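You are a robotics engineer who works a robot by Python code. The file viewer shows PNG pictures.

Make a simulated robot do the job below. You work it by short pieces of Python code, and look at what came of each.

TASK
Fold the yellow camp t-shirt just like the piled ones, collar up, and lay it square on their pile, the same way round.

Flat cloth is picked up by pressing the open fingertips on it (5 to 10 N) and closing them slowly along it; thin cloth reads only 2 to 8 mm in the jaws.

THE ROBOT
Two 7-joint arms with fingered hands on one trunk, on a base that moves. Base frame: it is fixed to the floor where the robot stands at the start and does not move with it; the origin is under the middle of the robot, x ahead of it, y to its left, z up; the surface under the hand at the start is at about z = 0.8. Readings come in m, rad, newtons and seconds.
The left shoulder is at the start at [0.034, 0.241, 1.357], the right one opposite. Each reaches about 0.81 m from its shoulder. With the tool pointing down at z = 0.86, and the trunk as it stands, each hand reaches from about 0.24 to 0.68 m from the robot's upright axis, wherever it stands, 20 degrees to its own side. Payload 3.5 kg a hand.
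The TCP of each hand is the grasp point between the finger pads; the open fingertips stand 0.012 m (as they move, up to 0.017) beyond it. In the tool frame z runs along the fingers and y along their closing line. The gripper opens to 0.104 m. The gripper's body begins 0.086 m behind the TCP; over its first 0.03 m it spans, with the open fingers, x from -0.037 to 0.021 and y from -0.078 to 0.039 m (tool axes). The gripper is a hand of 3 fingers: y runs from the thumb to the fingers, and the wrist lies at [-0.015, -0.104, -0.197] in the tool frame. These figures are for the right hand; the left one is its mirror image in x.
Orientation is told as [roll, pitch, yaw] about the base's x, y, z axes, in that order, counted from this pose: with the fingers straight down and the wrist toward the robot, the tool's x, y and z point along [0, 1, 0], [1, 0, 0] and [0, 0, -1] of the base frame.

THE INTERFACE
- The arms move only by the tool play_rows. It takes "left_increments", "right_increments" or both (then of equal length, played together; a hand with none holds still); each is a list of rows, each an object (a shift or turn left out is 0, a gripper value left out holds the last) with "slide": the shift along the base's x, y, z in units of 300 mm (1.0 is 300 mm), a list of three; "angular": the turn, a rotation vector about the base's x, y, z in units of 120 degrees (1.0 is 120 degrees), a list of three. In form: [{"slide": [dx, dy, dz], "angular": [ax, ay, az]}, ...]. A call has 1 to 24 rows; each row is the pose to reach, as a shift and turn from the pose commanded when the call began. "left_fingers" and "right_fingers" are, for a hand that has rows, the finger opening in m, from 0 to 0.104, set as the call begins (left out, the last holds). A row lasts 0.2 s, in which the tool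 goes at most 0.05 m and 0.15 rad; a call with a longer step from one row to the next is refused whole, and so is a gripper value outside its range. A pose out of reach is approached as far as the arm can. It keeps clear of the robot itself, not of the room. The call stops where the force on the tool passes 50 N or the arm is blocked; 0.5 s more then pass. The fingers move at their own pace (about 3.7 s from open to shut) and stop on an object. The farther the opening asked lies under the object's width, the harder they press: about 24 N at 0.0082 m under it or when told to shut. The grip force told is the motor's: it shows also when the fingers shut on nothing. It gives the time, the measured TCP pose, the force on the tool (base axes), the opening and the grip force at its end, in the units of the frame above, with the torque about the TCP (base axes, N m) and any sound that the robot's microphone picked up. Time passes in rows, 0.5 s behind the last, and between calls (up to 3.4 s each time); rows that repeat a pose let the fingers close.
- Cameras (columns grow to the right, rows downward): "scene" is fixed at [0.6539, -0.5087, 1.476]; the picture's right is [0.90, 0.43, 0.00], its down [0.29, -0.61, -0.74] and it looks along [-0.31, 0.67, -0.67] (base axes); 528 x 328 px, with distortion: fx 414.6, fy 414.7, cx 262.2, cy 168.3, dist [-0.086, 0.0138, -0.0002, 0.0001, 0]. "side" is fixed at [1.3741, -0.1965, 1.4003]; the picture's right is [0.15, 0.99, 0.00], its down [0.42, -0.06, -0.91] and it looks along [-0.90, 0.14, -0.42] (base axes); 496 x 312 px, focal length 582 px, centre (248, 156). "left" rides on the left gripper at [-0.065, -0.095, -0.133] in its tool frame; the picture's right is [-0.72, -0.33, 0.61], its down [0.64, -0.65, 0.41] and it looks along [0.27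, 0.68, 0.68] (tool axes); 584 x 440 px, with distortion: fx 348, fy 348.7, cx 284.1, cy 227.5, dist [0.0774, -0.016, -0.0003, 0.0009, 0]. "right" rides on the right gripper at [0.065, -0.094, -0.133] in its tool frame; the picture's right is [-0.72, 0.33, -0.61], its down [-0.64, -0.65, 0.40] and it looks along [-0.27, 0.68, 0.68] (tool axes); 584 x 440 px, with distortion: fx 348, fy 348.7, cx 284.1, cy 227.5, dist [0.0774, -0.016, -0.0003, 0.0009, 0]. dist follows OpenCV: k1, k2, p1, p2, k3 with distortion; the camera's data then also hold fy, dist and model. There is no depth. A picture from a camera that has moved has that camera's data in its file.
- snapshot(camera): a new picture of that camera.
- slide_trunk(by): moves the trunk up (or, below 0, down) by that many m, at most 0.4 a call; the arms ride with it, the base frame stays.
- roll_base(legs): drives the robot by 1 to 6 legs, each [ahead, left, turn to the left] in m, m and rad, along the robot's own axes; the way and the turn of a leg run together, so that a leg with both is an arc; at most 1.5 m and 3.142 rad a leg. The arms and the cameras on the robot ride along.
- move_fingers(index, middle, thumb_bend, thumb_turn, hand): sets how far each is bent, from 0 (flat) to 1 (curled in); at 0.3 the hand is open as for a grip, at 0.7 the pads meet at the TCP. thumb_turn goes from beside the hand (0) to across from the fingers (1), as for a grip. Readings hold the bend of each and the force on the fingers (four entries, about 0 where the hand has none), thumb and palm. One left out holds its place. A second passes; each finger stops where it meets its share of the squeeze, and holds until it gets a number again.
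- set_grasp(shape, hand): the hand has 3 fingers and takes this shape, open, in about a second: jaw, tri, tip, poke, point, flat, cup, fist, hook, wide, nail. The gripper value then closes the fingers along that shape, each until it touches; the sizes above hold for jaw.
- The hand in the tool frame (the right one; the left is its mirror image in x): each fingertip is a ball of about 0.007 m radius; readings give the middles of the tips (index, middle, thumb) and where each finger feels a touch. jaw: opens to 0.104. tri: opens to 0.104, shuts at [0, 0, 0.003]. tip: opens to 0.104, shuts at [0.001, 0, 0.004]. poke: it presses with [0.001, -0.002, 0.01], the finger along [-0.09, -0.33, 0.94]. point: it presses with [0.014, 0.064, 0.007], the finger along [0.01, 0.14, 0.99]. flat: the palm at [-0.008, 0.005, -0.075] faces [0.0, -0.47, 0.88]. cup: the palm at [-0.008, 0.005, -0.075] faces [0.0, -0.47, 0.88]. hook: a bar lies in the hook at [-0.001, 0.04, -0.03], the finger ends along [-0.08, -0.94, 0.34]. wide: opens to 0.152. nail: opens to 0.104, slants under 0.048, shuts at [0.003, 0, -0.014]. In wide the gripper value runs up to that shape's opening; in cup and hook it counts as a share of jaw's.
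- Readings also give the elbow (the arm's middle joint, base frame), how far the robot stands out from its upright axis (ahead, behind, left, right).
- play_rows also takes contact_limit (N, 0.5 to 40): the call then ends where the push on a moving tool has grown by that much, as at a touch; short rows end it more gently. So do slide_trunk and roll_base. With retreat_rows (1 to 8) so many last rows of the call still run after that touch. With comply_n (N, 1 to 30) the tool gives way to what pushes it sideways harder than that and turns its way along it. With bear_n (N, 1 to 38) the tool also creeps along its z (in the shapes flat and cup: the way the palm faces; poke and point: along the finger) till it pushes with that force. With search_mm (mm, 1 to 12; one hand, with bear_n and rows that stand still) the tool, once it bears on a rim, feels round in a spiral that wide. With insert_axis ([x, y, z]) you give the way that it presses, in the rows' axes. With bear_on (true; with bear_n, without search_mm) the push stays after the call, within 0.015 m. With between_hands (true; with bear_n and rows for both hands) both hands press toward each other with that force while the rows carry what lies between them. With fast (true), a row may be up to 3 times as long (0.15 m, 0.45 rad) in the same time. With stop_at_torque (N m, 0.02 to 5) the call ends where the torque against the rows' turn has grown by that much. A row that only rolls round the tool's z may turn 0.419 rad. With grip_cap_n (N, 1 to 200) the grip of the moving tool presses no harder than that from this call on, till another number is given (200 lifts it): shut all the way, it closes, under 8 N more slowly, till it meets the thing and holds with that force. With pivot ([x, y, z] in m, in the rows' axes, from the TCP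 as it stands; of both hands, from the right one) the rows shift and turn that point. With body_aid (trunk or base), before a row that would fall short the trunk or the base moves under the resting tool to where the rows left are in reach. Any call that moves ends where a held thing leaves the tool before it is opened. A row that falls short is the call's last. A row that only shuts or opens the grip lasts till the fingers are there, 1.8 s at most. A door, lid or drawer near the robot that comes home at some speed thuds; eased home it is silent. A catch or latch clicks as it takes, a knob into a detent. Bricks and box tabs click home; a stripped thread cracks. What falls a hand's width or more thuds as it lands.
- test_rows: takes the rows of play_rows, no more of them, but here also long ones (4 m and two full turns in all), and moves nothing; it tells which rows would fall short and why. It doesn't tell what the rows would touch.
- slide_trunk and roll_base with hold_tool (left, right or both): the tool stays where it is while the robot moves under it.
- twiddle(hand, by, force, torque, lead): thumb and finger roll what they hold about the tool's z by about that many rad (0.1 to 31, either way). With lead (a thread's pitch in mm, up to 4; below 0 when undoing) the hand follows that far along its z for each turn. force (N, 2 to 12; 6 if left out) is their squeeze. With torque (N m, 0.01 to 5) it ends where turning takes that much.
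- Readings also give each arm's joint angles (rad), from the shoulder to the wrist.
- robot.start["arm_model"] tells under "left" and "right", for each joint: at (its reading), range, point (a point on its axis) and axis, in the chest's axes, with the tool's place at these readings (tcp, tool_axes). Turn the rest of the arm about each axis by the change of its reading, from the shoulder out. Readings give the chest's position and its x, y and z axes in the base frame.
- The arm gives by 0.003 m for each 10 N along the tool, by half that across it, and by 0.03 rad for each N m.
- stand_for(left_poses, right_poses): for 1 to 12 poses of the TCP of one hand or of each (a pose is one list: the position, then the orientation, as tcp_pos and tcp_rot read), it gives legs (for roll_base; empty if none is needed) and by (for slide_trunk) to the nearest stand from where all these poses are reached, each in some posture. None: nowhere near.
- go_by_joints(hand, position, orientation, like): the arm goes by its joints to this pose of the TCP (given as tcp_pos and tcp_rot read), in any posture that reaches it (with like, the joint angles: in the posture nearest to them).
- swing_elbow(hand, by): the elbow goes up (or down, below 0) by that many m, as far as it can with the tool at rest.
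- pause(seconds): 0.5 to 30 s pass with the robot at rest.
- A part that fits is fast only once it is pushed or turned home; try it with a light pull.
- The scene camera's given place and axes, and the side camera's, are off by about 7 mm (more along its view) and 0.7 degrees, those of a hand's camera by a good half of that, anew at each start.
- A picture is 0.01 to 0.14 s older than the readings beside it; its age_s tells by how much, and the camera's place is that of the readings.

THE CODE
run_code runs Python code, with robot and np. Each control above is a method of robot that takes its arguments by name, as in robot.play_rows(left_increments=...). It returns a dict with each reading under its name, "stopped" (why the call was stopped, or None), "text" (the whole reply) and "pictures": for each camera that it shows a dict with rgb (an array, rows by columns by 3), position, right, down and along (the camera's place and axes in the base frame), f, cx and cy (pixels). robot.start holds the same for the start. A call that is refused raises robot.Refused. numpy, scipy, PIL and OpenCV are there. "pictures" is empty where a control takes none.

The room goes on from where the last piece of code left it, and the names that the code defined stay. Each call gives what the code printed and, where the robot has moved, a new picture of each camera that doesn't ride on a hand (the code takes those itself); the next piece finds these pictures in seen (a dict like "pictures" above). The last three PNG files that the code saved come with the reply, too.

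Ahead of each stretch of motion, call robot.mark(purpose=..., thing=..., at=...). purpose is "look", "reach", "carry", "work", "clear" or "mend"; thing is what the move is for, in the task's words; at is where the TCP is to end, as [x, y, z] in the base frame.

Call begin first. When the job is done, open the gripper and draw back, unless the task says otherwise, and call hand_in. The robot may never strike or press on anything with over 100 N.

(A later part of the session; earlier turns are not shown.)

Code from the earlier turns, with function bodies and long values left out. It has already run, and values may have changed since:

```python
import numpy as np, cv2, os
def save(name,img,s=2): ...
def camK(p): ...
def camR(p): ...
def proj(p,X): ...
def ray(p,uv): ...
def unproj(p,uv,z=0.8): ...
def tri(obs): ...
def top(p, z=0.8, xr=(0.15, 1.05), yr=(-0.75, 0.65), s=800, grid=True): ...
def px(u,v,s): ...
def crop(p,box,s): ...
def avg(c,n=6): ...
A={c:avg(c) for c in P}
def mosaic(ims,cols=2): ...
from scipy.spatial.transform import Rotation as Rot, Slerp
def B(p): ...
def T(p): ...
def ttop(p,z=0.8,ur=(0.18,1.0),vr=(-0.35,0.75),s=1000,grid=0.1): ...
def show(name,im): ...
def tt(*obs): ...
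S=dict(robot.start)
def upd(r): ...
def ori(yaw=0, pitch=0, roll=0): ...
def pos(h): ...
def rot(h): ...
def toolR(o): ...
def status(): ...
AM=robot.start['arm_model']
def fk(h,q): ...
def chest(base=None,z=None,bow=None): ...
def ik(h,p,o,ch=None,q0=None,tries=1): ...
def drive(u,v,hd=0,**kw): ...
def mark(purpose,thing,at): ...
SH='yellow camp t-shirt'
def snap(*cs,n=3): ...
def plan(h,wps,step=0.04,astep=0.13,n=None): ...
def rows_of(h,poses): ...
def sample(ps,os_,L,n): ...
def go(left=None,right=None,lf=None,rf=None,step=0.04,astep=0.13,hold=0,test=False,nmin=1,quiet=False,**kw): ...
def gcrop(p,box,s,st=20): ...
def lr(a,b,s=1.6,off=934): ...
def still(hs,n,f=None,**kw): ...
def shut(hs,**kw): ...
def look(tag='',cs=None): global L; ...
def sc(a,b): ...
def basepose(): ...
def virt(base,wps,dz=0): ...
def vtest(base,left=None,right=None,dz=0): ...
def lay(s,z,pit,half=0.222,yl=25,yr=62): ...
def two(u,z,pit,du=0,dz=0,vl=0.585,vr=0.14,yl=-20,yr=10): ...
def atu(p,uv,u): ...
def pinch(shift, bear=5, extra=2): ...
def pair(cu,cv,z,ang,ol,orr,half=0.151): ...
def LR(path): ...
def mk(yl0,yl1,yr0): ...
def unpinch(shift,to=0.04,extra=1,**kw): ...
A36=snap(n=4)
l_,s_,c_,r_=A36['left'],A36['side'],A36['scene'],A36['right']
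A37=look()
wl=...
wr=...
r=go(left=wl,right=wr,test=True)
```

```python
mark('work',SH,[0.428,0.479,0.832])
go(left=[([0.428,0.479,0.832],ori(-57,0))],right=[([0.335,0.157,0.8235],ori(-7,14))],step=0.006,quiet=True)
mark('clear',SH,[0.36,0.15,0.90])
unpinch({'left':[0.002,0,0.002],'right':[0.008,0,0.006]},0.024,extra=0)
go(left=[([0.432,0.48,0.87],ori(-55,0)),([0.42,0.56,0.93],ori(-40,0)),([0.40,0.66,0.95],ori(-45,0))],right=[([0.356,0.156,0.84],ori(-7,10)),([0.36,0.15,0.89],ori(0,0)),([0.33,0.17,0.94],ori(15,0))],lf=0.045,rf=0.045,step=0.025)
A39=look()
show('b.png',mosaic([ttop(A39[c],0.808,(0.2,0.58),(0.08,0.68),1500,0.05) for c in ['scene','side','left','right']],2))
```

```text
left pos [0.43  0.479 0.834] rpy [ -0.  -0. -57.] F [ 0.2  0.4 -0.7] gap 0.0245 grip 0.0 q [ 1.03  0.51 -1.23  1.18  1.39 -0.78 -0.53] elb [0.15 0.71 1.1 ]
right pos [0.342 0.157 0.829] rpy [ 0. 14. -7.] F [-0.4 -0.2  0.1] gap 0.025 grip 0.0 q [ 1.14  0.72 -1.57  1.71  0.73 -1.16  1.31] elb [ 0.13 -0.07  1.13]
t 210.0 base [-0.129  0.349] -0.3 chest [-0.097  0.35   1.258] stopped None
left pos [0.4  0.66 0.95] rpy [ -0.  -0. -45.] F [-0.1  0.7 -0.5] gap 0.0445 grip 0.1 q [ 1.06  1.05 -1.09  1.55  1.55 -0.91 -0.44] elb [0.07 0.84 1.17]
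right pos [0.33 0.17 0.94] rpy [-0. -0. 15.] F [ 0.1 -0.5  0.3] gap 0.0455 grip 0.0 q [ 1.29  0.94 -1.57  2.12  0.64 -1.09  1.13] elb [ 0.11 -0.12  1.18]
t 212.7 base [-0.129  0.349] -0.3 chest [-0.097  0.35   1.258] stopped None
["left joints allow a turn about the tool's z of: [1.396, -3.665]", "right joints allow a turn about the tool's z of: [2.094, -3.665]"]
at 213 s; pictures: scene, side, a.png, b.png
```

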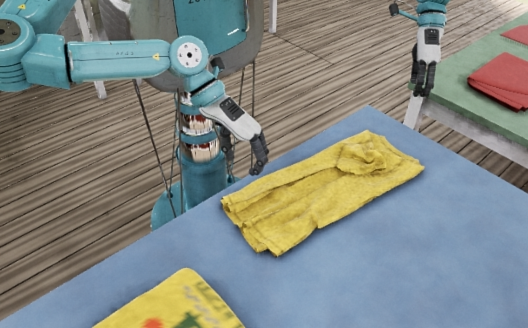

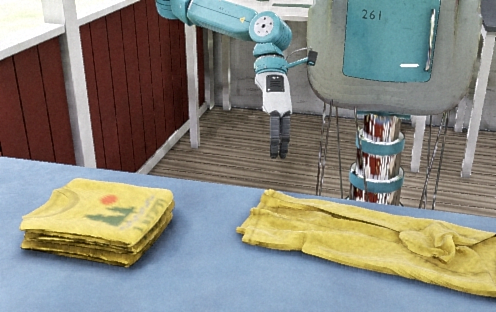

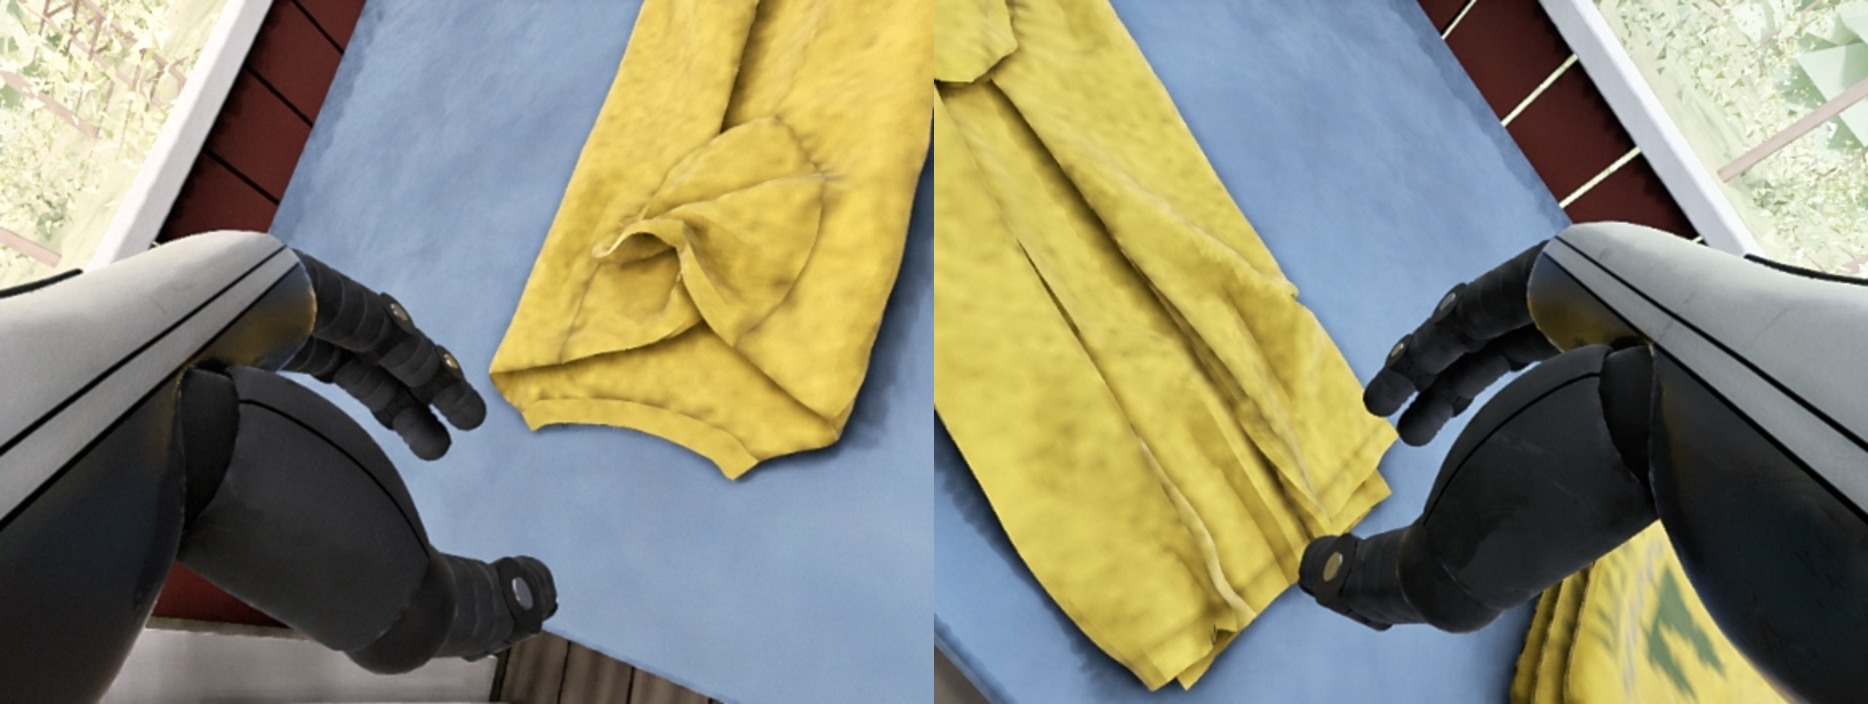

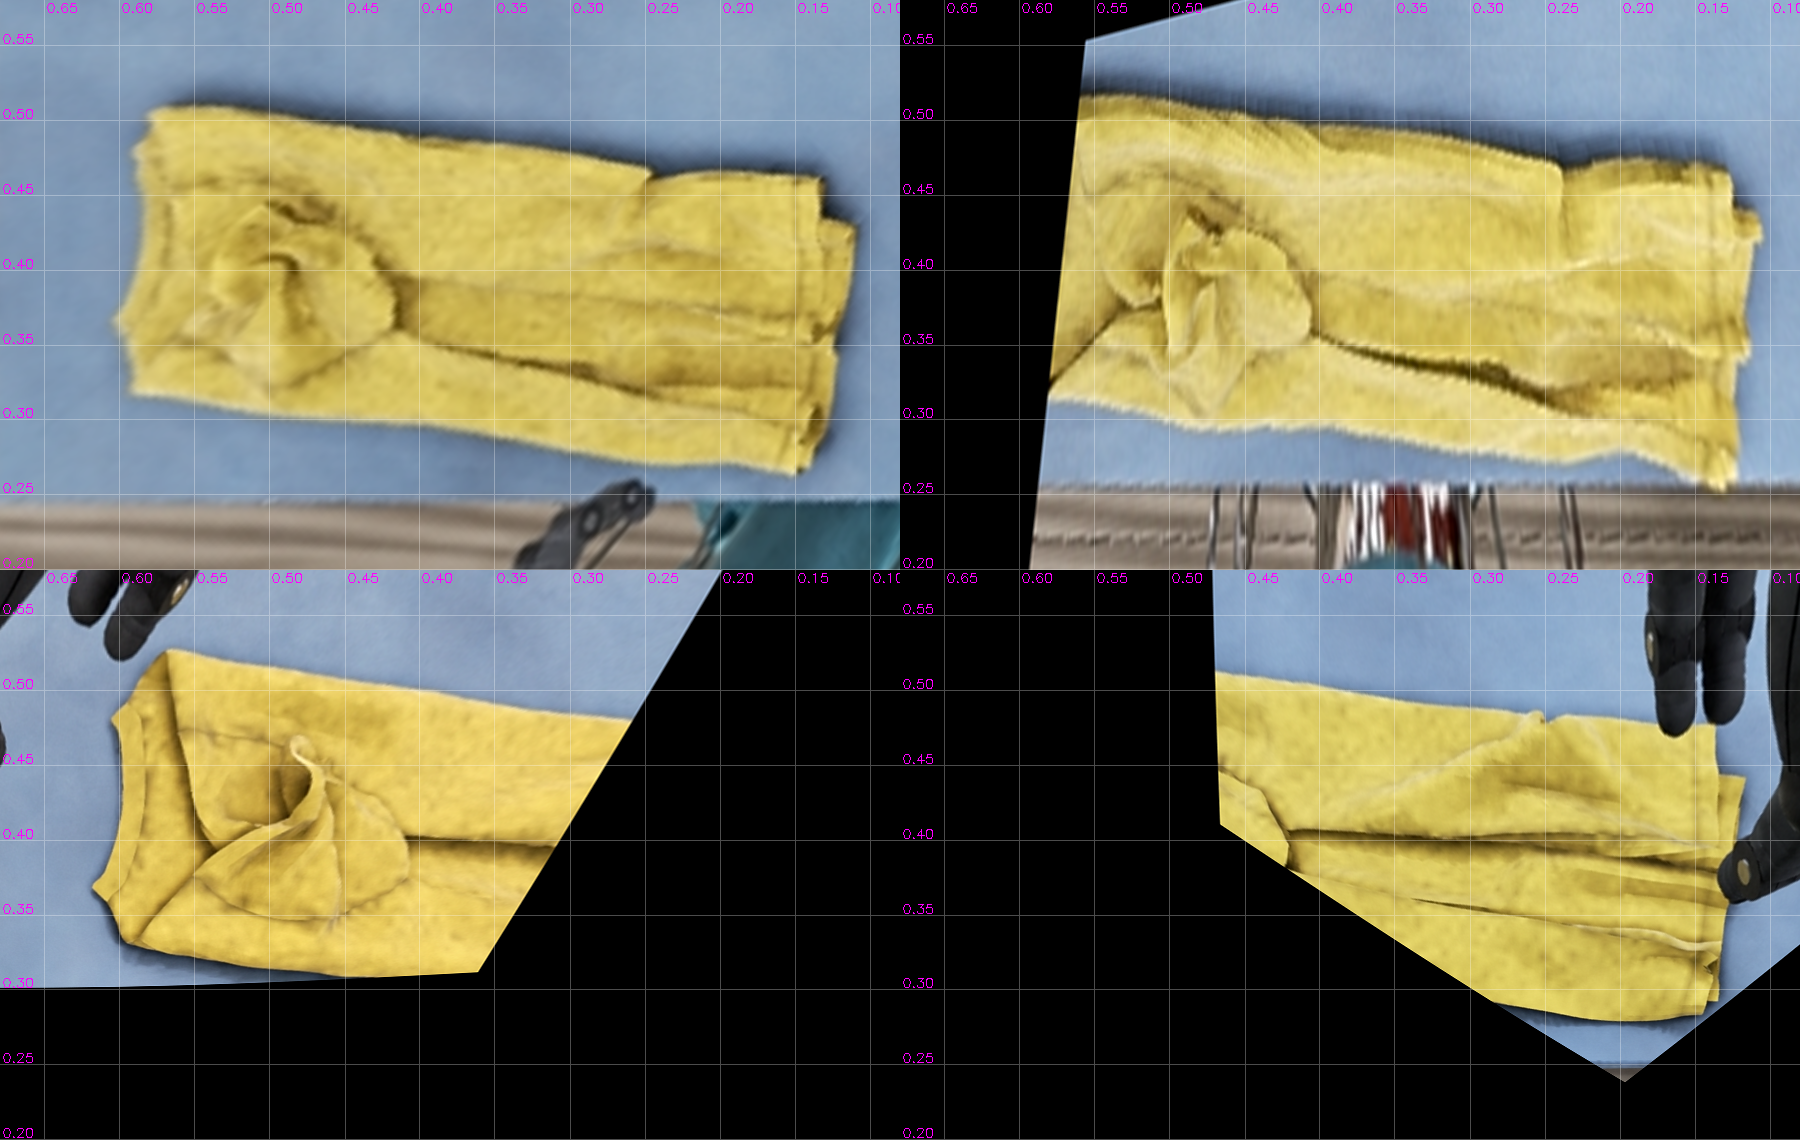

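```python
status()
```

```text
left pos [0.4  0.66 0.95] rpy [ -0.  -0. -45.] F [-0.1  0.7 -0.5] gap 0.0445 grip 0.1 q [ 1.06  1.05 -1.09  1.55  1.55 -0.91 -0.44] elb [0.07 0.84 1.17]
right pos [0.33 0.17 0.94] rpy [-0. -0. 15.] F [ 0.1 -0.5  0.3] gap 0.0455 grip 0.0 q [ 1.29  0.94 -1.57  2.12  0.64 -1.09  1.13] elb [ 0.11 -0.12  1.18]
t 212.7 base [-0.129  0.349] -0.3 chest [-0.097  0.35   1.258] stopped None
at 213 s; pictures: none, as the robot has not moved
```

```python
L=look()
show('c.png',mosaic([ttop(L['scene'],0.803,(0.2,0.75),(-0.35,0.75),900),]))
```

```text
at 213 s; pictures: a.png, b.png, c.png
```

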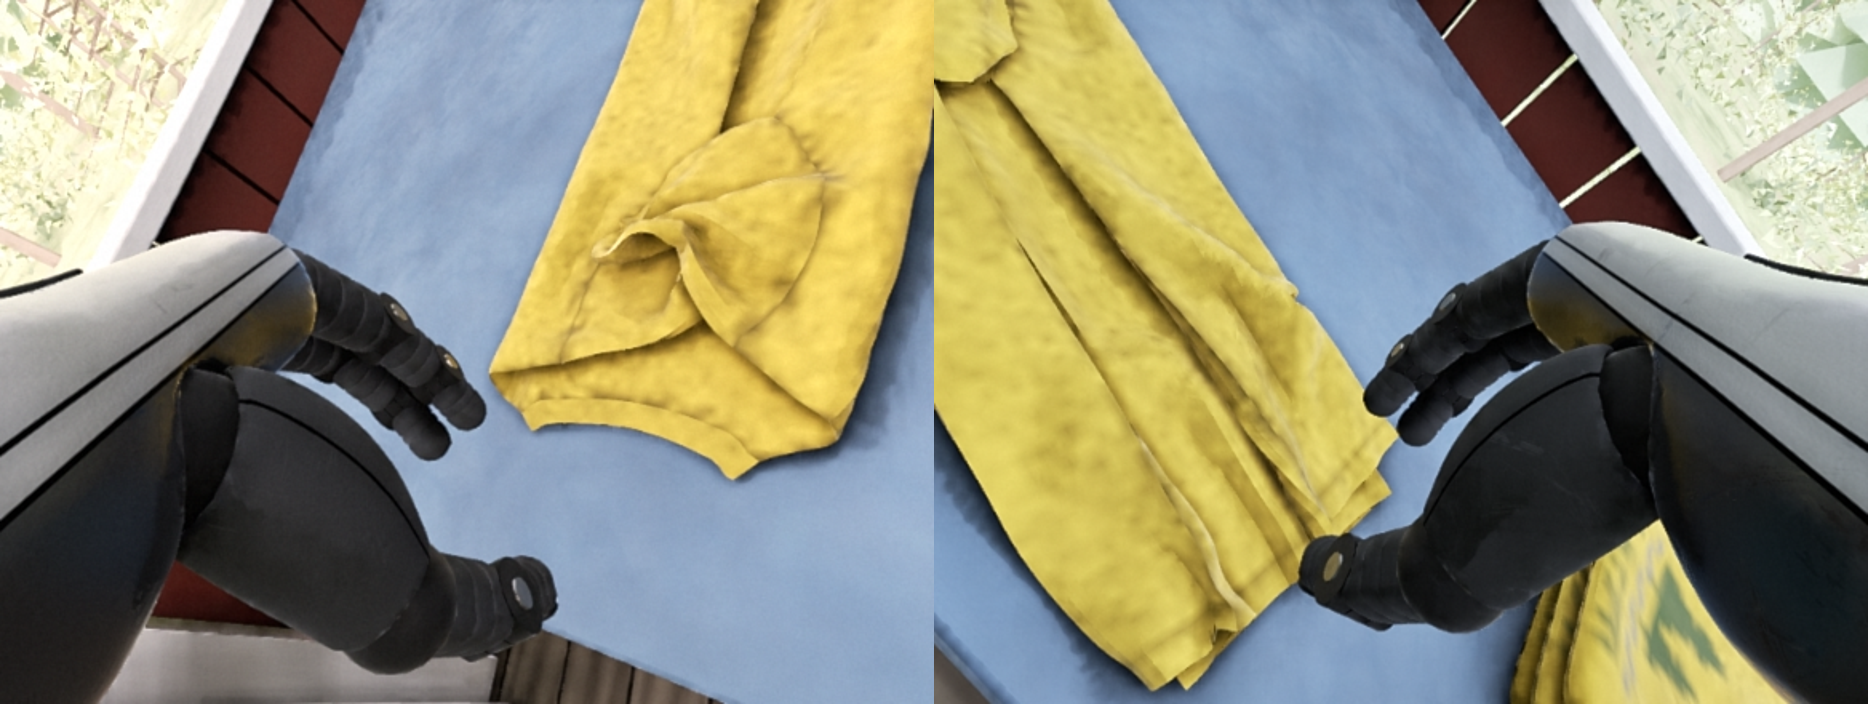

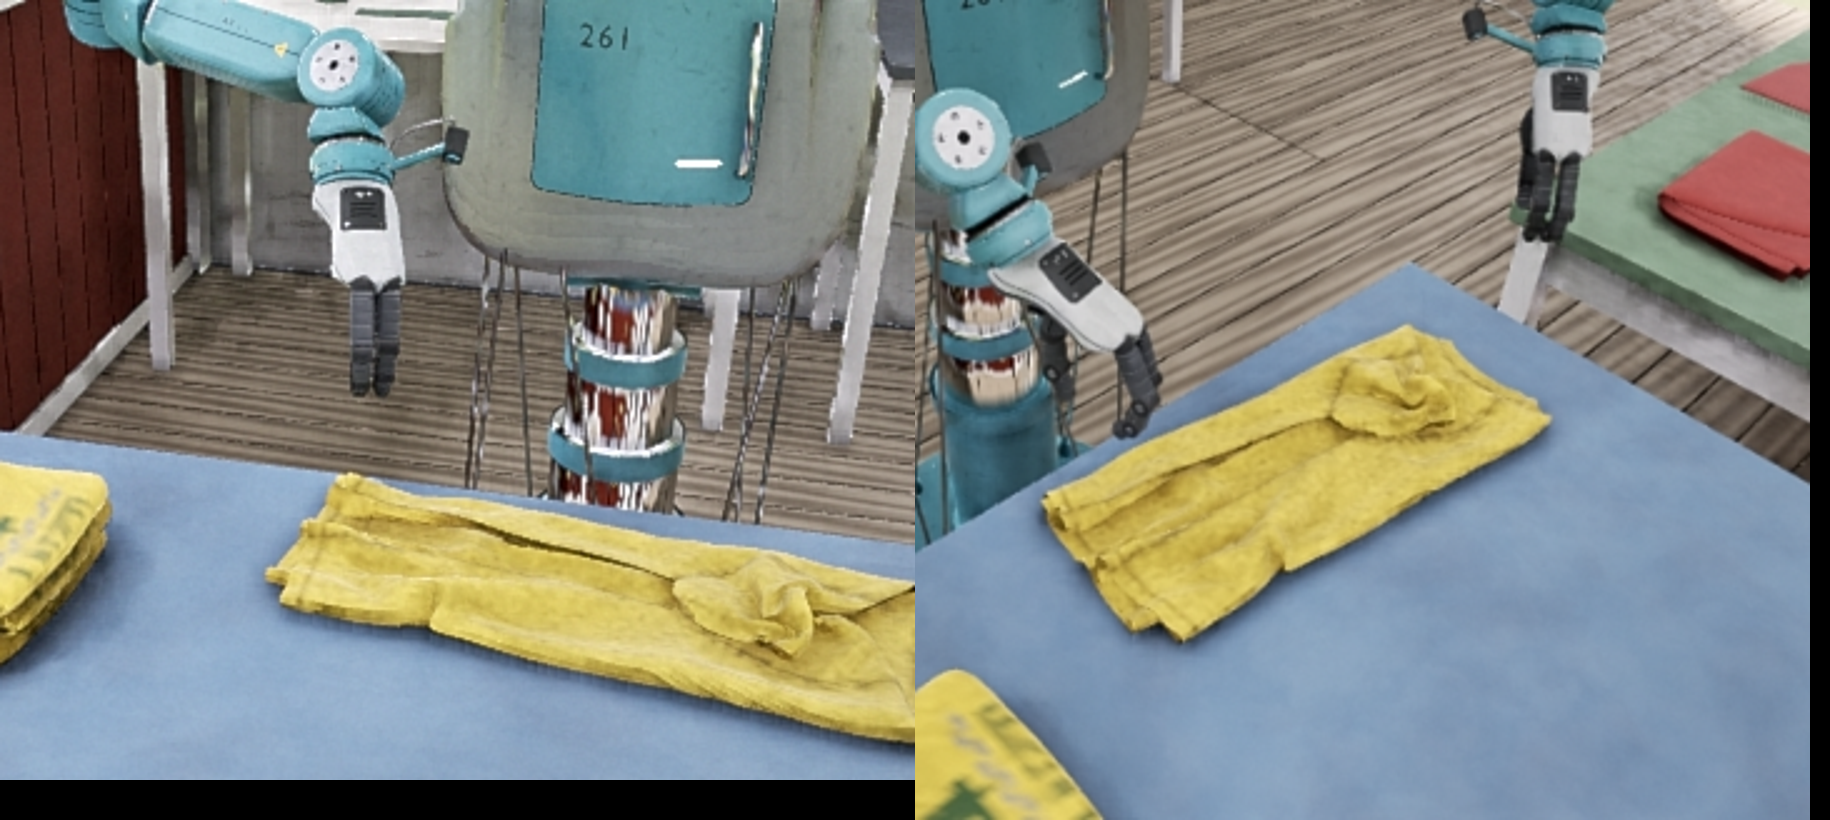

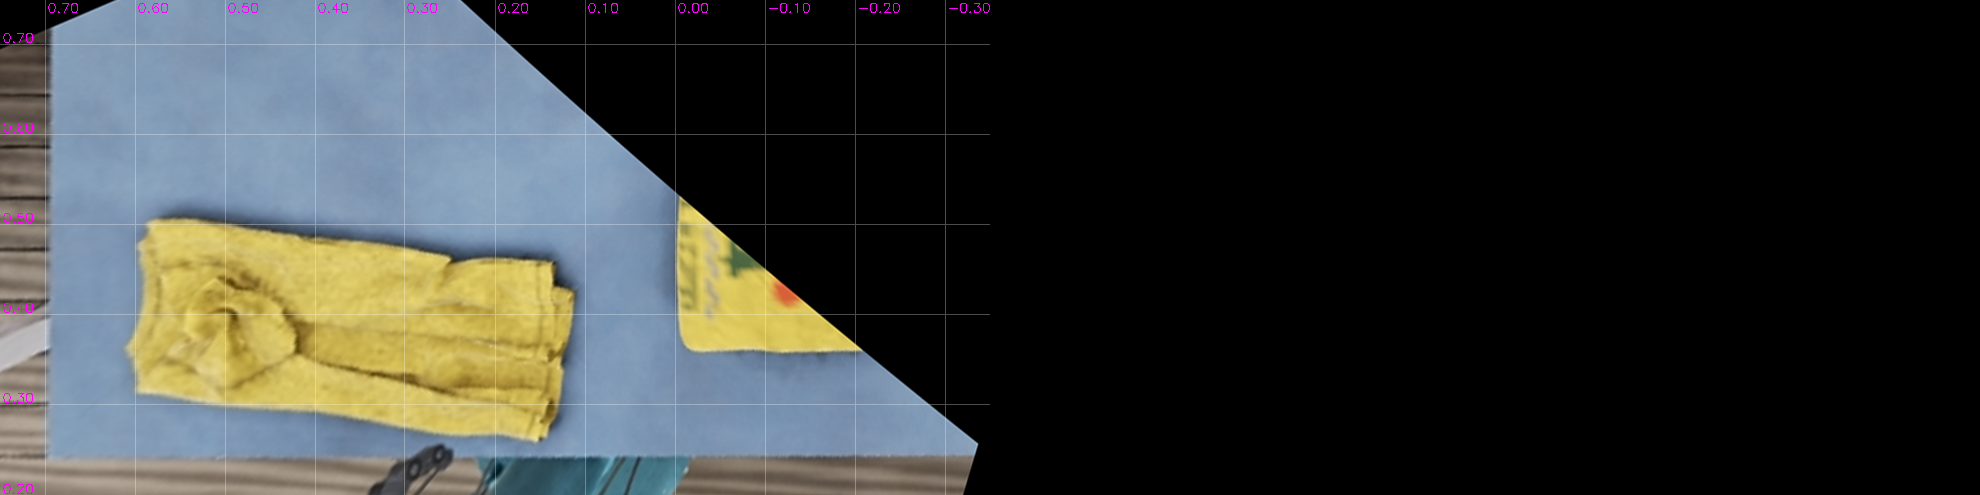

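```python
show('a.png',mosaic([ttop(L['left'],0.808,(0.27,0.58),(0.38,0.68),2800,0.02),ttop(L['right'],0.808,(0.24,0.55),(0.06,0.36),2800,0.02)]))
show('b.png',mosaic([crop(A['side'],(40,130,200,290),5),ttop(A['side'],0.86,(0.35,0.65),(-0.31,0.04),2400,0.05)]))
for k in S:
    if 'stands' in k or 'chest' in k or 'trunk' in k: print(k,S[k])
```

```text
trunk travel left (down, up) [-0.352, 0.402]
stands out [0.59, 0.24, 0.56, 0.53]
chest position [0.0523, 0.3598, 1.2584]
chest axes [[0.9096, -0.4058, -0.0892], [0.4074, 0.9132, 0.0], [0.0815, -0.0363, 0.996]]
at 213 s; pictures: a.png, b.png
```

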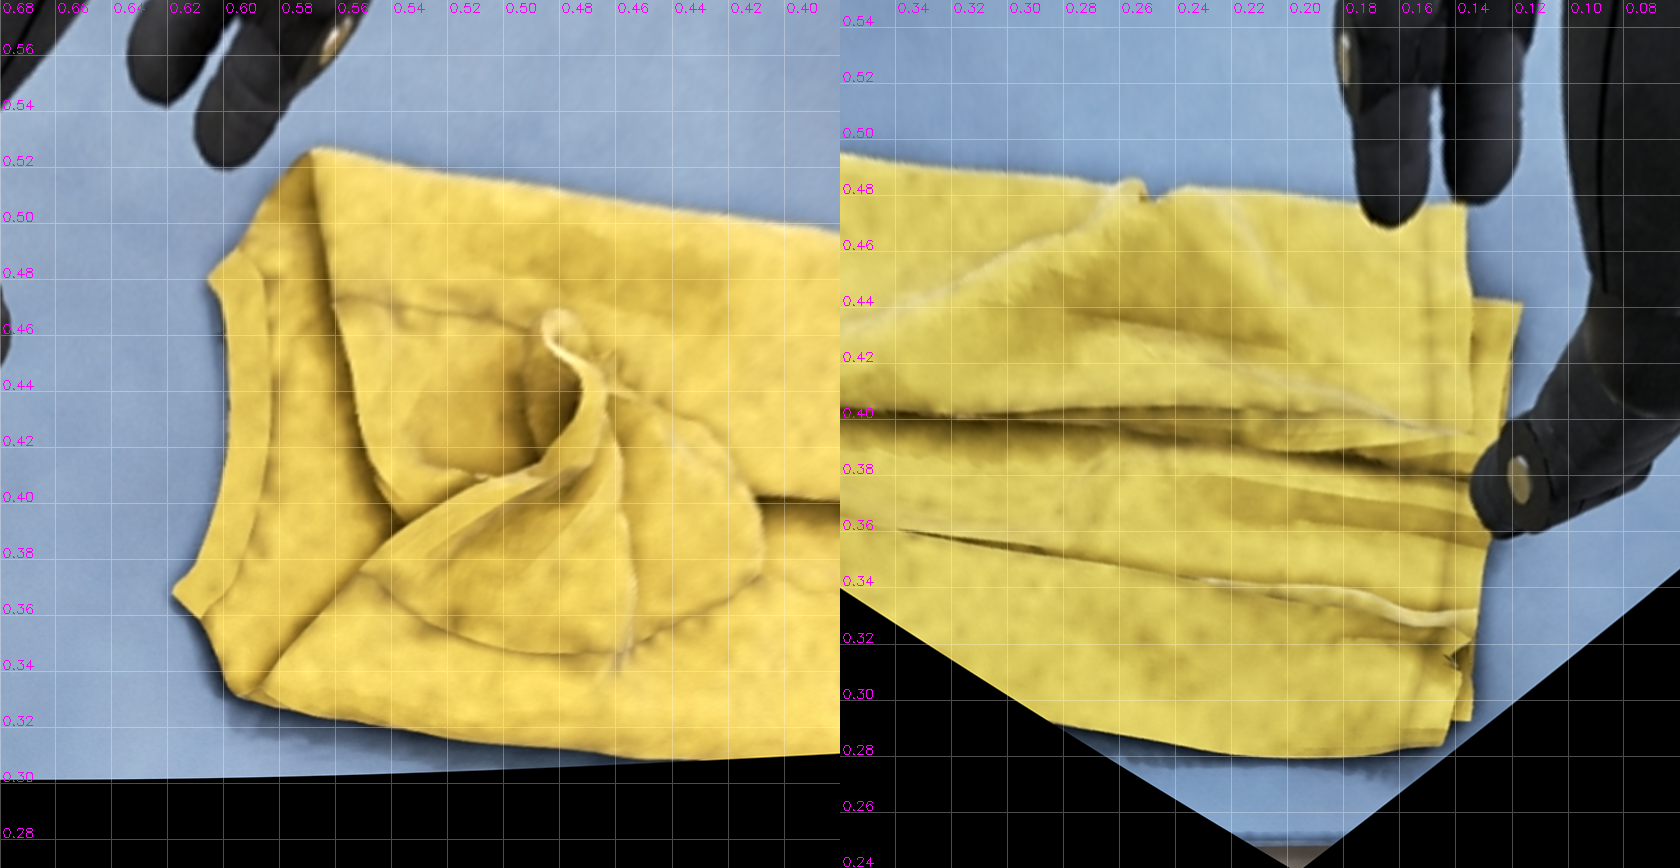

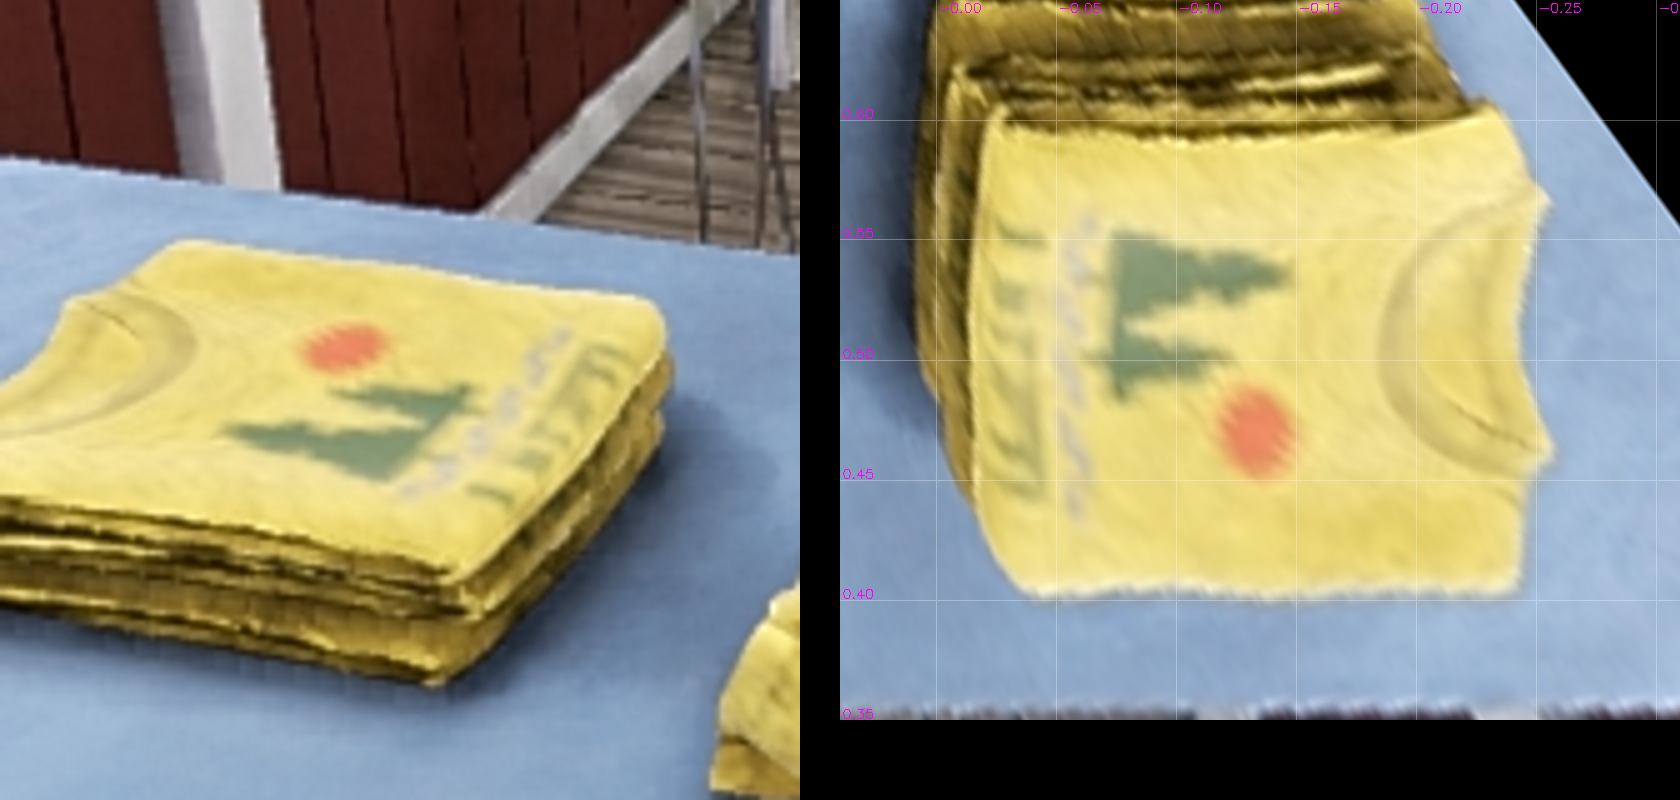

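```python
O=np.array([0.405,0.36,0]);av=np.array([0.119,0.993,0]);bv=np.array([0.993,-0.119,0]);EZ=np.array([0,0,1.])
def P(s,t,z): return O+s*av+t*bv+z*EZ
YL,YR=-96.8,83.2
def tilt(deg,yaw):  # deg>0: fingertips point toward +a
    return Rot.from_rotvec(bv*np.radians(deg))*ori(yaw)
print(tilt(30,0).apply([0,0,-1]))
Z0=0.8135;R=0.207
fold=[(R,Z0,0),(R-0.012,Z0+0.03,0),(0.55*R,Z0+0.52*R,0),(0.2*R,Z0+0.78*R,0),(0,Z0+0.84*R,5),(-0.25*R,Z0+0.77*R,12),(-0.6*R,Z0+0.5*R,22),(-0.87*R,Z0+0.24*R,28),(-1.01*R,Z0+0.02,30)]
def fp(t,yaw,k=1): return [(P(s,t,z),tilt(k*d,yaw)) for s,z,d in fold]
tF,tN=0.0735,-0.086
for base in [(-0.03,0.36,0),(0.0,0.36,0),(-0.06,0.36,0),(-0.03,0.38,-7),(-0.03,0.30,0)]:
    vtest(base,left=[(P(0.23,tF,0.88),ori(YL))]+fp(tF,YL),right=[(P(0.23,tN,0.88),ori(YR))]+fp(tN,YR))
```

```text
[ 0.05949942  0.49649515 -0.86599791]
(-0.03, 0.36, 0) ['left hand would fall short: row 8, 9, 10 (row 8: joint 2 at its end (1 is at the shoulder); short by 0.015 m and 0.035 rad; no clear posture reaches the last pose from here; it does with the base 0.0 m ahead and -0.1 to the left and the trunk moved by -0.3; with body_aid the robot looks for a place from which the rows are in reach)']
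(0.0, 0.36, 0) ['left hand would fall short: row 9, 10 (row 9: joint 2 at its end (1 is at the shoulder); short by 0.069 m and 0.087 rad; no clear posture reaches the last pose from here; it does with the base 0.0 m ahead and -0.1 to the left and the trunk moved by -0.15; with body_aid the robot looks for a place from which the rows are in reach)']
(-0.06, 0.36, 0) ['left hand would fall short: row 2, 8, 9, 10 (row 2: the arm is stretched; short by 0.031 m and 0.0 rad; no clear posture reaches the last pose from here; it does with the base 0.0 m ahead and -0.1 to the left and the trunk moved by -0.3; with body_aid the robot looks for a place from which the rows are in reach)']
(-0.03, 0.38, -7) ['left hand would fall short: row 9, 10 (row 9: joint 2 at its end (1 is at the shoulder); short by 0.069 m and 0.087 rad; no clear posture reaches the last pose from here; it does with the base 0.0 m ahead and -0.1 to the left and the trunk moved by -0.15; with body_aid the robot looks for a place from which the rows are in reach)']
(-0.03, 0.3, 0) ['left hand would fall short: row 9, 10 (row 9: joint 2 at its end (1 is at the shoulder); short by 0.039 m and 0.052 rad; the last pose is in reach with the trunk moved by -0.3 m; with body_aid the robot looks for a place from which the rows are in reach)', 'right hand would fall short: row 1, 2 (row 1: joint 2 at its end (1 is at the shoulder); short by 0.027 m and 0.07 rad; another posture of the arm reaches the last pose; with body_aid the robot looks for a place from which the rows are in reach)']
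at 213 s; pictures: scene, side
```

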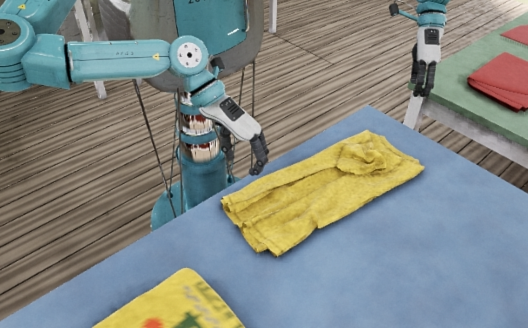

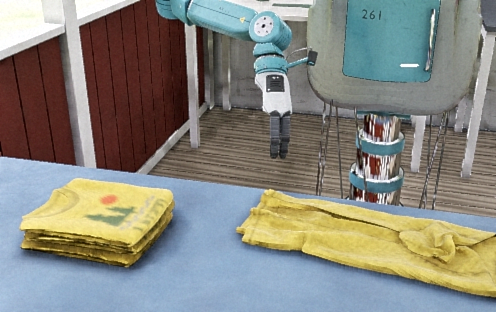

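```python
def vt(base,**k):
    a={h+'_increments':rows_of(h,virt(base,w,0)) for h,w in k.items()}
    t=robot.test_rows(**a)['text'];print(base,[l[:130] for l in t.split('\n') if 'fingertips' not in l])
for base in [(-0.03,0.38,0),(-0.04,0.38,0),(-0.02,0.36,0)]:
    vt(base,left=[(P(0.23,tF,0.88),ori(YL))]+fp(tF,YL)[:4],right=[(P(0.23,tN,0.88),ori(YR))]+fp(tN,YR)[:4])
for base in [(-0.05,0.27,0),(-0.05,0.24,0),(-0.05,0.20,0),(-0.07,0.24,0),(-0.06,0.24,-7)]:
    vt(base,left=fp(tF,YL)[5:]+[(P(-0.225,0.06,Z0),ori(YL)),(P(-0.15,0.06,1.0),ori(YL)),(P(-0.1,0.06,1.13),ori(YL))],right=fp(tN,YR)[5:]+[(P(-0.225,-0.08,Z0),ori(YR)),(P(-0.15,-0.08,1.0),ori(YR)),(P(-0.1,-0.08,1.13),ori(YR))])
print('pile')
def lay(u,yaw): return [(np.array([u,v,z]),Rot.from_euler('x',d,degrees=True)*ori(yaw)) for v,z,d in [(-0.0,1.13,0),(-0.02,1.09,0),(-0.1,1.02,12),(-0.18,0.94,24),(-0.225,0.89,30),(-0.28,0.95,30)]]
for base in [(0.05,-0.10,0),(0.06,-0.13,0),(0.07,-0.15,0),(0.05,-0.17,0)]:
    vt(base,left=lay(0.57,-90),right=lay(0.43,90))
```

```text
(-0.03, 0.38, 0) ['every row is in reach']
(-0.04, 0.38, 0) ['every row is in reach']
(-0.02, 0.36, 0) ['every row is in reach']
(-0.05, 0.27, 0) ['left hand would fall short: row 3, 4, 5 (row 3: joint 2 at its end (1 is at the shoulder); short by 0.033 m and 0.052 rad; another']
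(-0.05, 0.24, 0) ['left hand would fall short: row 3, 4, 5 (row 3: joint 2 at its end (1 is at the shoulder); short by 0.008 m and 0.017 rad; another']
(-0.05, 0.2, 0) ['left hand would fall short: row 4 (row 4: joint 2 at its end (1 is at the shoulder); short by 0.014 m and 0.017 rad; another postu']
(-0.07, 0.24, 0) ['left hand would fall short: row 3, 4, 5 (row 3: joint 2 at its end (1 is at the shoulder); short by 0.035 m and 0.052 rad; another']
(-0.06, 0.24, -7) ['left hand would fall short: row 4 (row 4: joint 2 at its end (1 is at the shoulder); short by 0.018 m and 0.017 rad; another postu']
pile
(0.05, -0.1, 0) ['left hand would fall short: row 5, 6 (row 5: joint 2 at its end (1 is at the shoulder); short by 0.062 m and 0.105 rad; no clear p']
(0.06, -0.13, 0) ['left hand would fall short: row 5, 6 (row 5: joint 2 at its end (1 is at the shoulder); short by 0.028 m and 0.052 rad; no clear p']
(0.07, -0.15, 0) ['left hand would fall short: row 6 (row 6: joint 2 at its end (1 is at the shoulder); short by 0.082 m and 0.0 rad; the last pose i']
(0.05, -0.17, 0) ['left hand would fall short: row 5, 6 (row 5: joint 2 at its end (1 is at the shoulder); short by 0.008 m and 0.017 rad; the last p']
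at 213 s; pictures: scene, side
```

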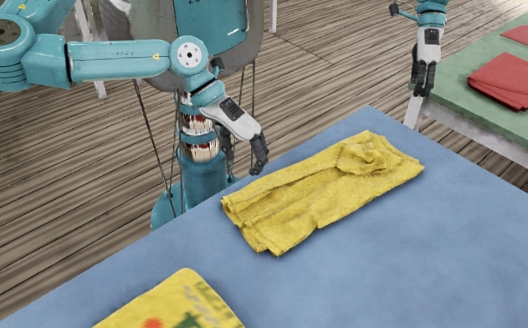

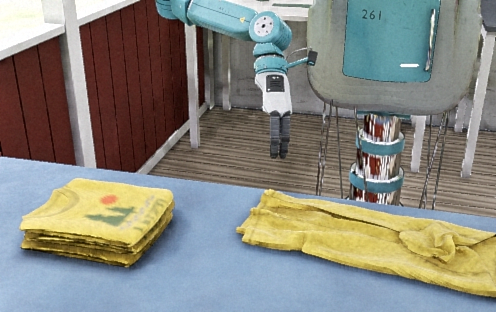

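```python
print(np.round(AM['left']['range'],2).tolist());print(np.round(AM['right']['range'],2).tolist())
for base in [(-0.02,0.24,0),(-0.02,0.20,0),(-0.03,0.16,0),(-0.04,0.13,0),(0.0,0.20,0),(-0.03,0.20,-12),(-0.03,0.26,-20),(-0.03,0.33,-30)]:
    vt(base,left=fp(tF,YL)[4:]+[(P(-0.225,0.06,Z0),ori(YL)),(P(-0.15,0.06,1.0),ori(YL)),(P(-0.1,0.06,1.13),ori(YL))],right=fp(tN,YR)[4:]+[(P(-0.225,-0.08,Z0),ori(YR)),(P(-0.15,-0.08,1.0),ori(YR)),(P(-0.1,-0.08,1.13),ori(YR))])
print('pile')
for base in [(0.07,-0.19,0),(0.07,-0.22,0),(0.05,-0.22,0),(0.07,-0.1,-15),(0.07,-0.03,-25)]:
    vt(base,left=lay(0.57,-90),right=lay(0.43,90))
```

```text
[[-1.15, 2.97], [-0.4, 2.57], [-2.57, 2.57], [0.03, 2.51], [-2.86, 2.86], [-2.01, 2.01], [-3.0, 3.0]]
[[-1.15, 2.97], [-0.4, 2.57], [-2.57, 2.57], [0.03, 2.51], [-2.86, 2.86], [-2.01, 2.01], [-3.0, 3.0]]
(-0.02, 0.24, 0) ['left hand would fall short: row 5 (row 5: joint 2 at its end (1 is at the shoulder); short by 0.018 m and 0.017 rad; another postu']
(-0.02, 0.2, 0) ['every row is in reach']
(-0.03, 0.16, 0) ['every row is in reach']
(-0.04, 0.13, 0) ['every row is in reach']
(0.0, 0.2, 0) ['every row is in reach']
(-0.03, 0.2, -12) ['every row is in reach']
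(-0.03, 0.26, -20) ['every row is in reach']
(-0.03, 0.33, -30) ['every row is in reach']
pile
(0.07, -0.19, 0) ['every row is in reach']
(0.07, -0.22, 0) ['every row is in reach']
(0.05, -0.22, 0) ['every row is in reach']
(0.07, -0.1, -15) ['every row is in reach']
(0.07, -0.03, -25) ['left hand would fall short: row 6 (row 6: joint 2 at its end (1 is at the shoulder); short by 0.017 m and 0.0 rad; the last pose i']
at 213 s; pictures: scene, side
```

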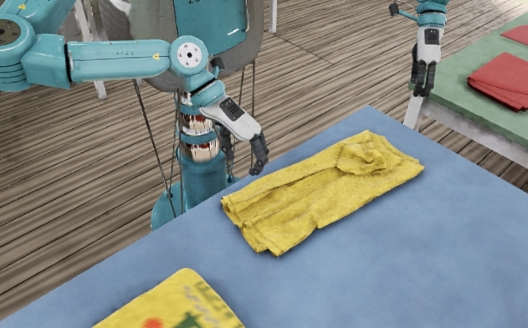

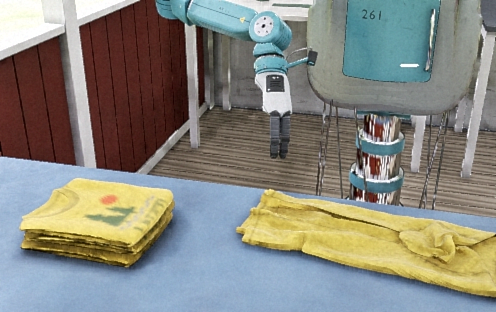

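```python
mark('reach',SH,P(0.229,tF,0.865))
drive(-0.03,0.36,0);status()
go(left=[(P(0.245,tF,0.90),ori(YL+8)),(P(0.229,tF,0.86),ori(YL))],right=[(P(0.16,tN,0.92),ori(YR-10)),(P(0.226,tN,0.86),ori(YR))],lf=0.04,rf=0.04)
L=look()
```

```text
left pos [0.498 0.674 0.949] rpy [ -0.   0. -45.] F [ 0.2  0.1 -0.5] gap 0.0445 grip 0.0 q [ 1.06  1.05 -1.09  1.55  1.55 -0.91 -0.44] elb [0.17 0.85 1.17]
right pos [0.431 0.183 0.94 ] rpy [-0. -0. 15.] F [ 0.3 -0.5  0.6] gap 0.0455 grip 0.1 q [ 1.29  0.94 -1.57  2.12  0.64 -1.09  1.13] elb [ 0.21 -0.11  1.18]
t 214.1 base [-0.031  0.359] 0.2 chest [0.003 0.362 1.258] stopped None
left pos [0.504 0.579 0.861] rpy [  0.  -0. -97.] F [-0.   0.8 -0.9] gap 0.0412 grip 0.2 q [ 1.11  0.52 -1.12  0.85  1.78 -1.32 -1.57] elb [0.26 0.73 1.12]
right pos [0.345 0.595 0.86 ] rpy [-0. -0. 83.] F [-0.1 -0.7  0.1] gap 0.0416 grip 0.0 q [ 1.13 -0.26 -1.59  1.06  1.13 -0.78 -0.12] elb [0.27 0.23 1.11]
t 217.7 base [-0.031  0.359] 0.2 chest [0.002 0.362 1.258] stopped None
["left joints allow a turn about the tool's z of: [0.349, -1.396]", "right joints allow a turn about the tool's z of: [1.047, -0.349]"]
at 218 s; pictures: scene, side, a.png, b.png
```

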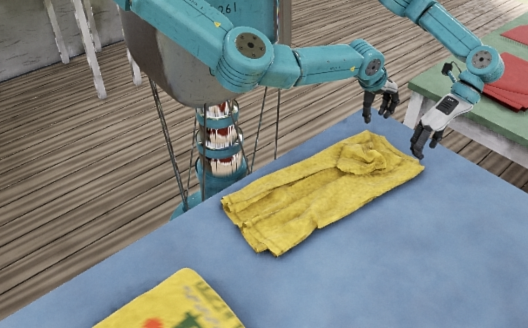

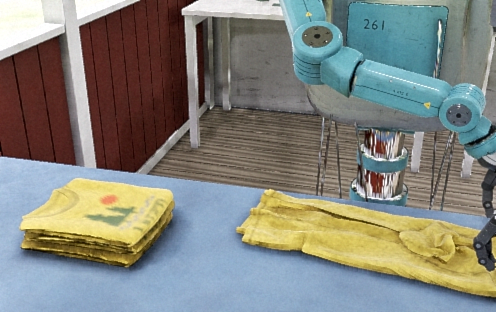

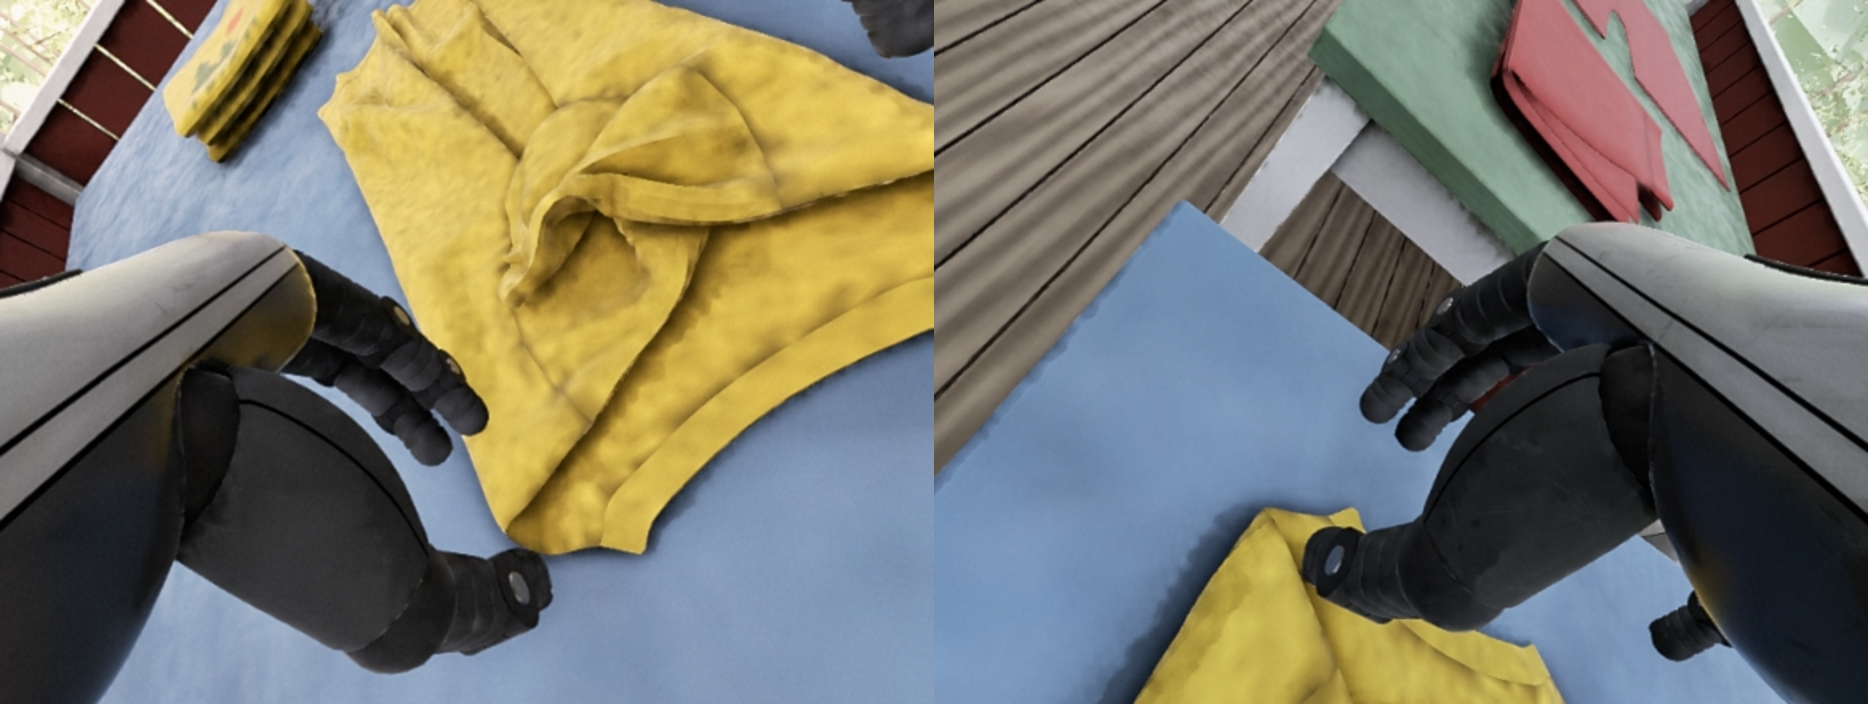

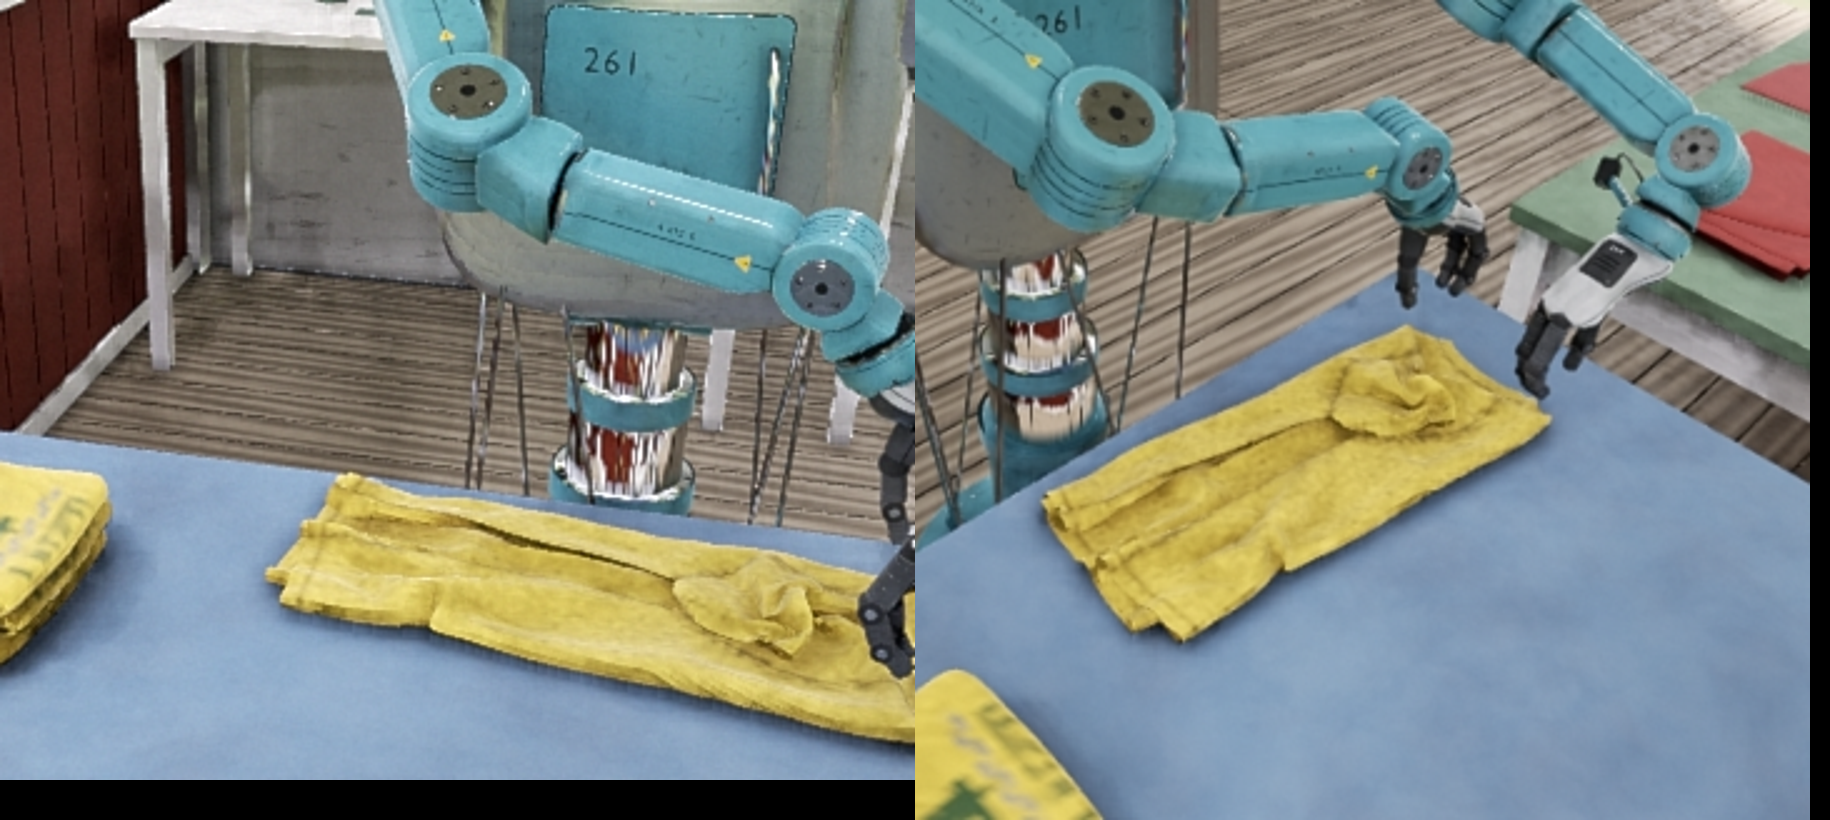

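```python
def tipsat(h,p,o,gap):
    m=1 if h=='right' else -1
    loc=np.array([[0.006*m,gap/2+0.007,0.004],[-0.011*m,gap/2+0.007,0.004],[0,-gap/2-0.008,0.003]])
    R0=np.array([[0,1,0],[1,0,0],[0,0,-1.]]).T
    return np.array(p)+o.apply(loc@R0.T)
def topm(pic,z,ur,vr,s,pts,grid=0.02):
    im=ttop(pic,z,ur,vr,s,grid)
    for q in pts: cv2.circle(im,(int((vr[1]-q[1])*s),int((ur[1]-q[0])*s)),int(0.007*s),(255,0,0),2)
    return im
pts=list(tipsat('left',P(0.229,tF,Z0),ori(YL),0.041))+list(tipsat('right',P(0.226,tN,Z0),ori(YR),0.041))
show('a.png',mosaic([topm(L['left'],0.806,(0.29,0.57),(0.46,0.68),3200,pts),topm(L['right'],0.806,(0.29,0.57),(0.46,0.68),3200,pts)]))
A40=L
```

```text
at 218 s; pictures: a.png
```

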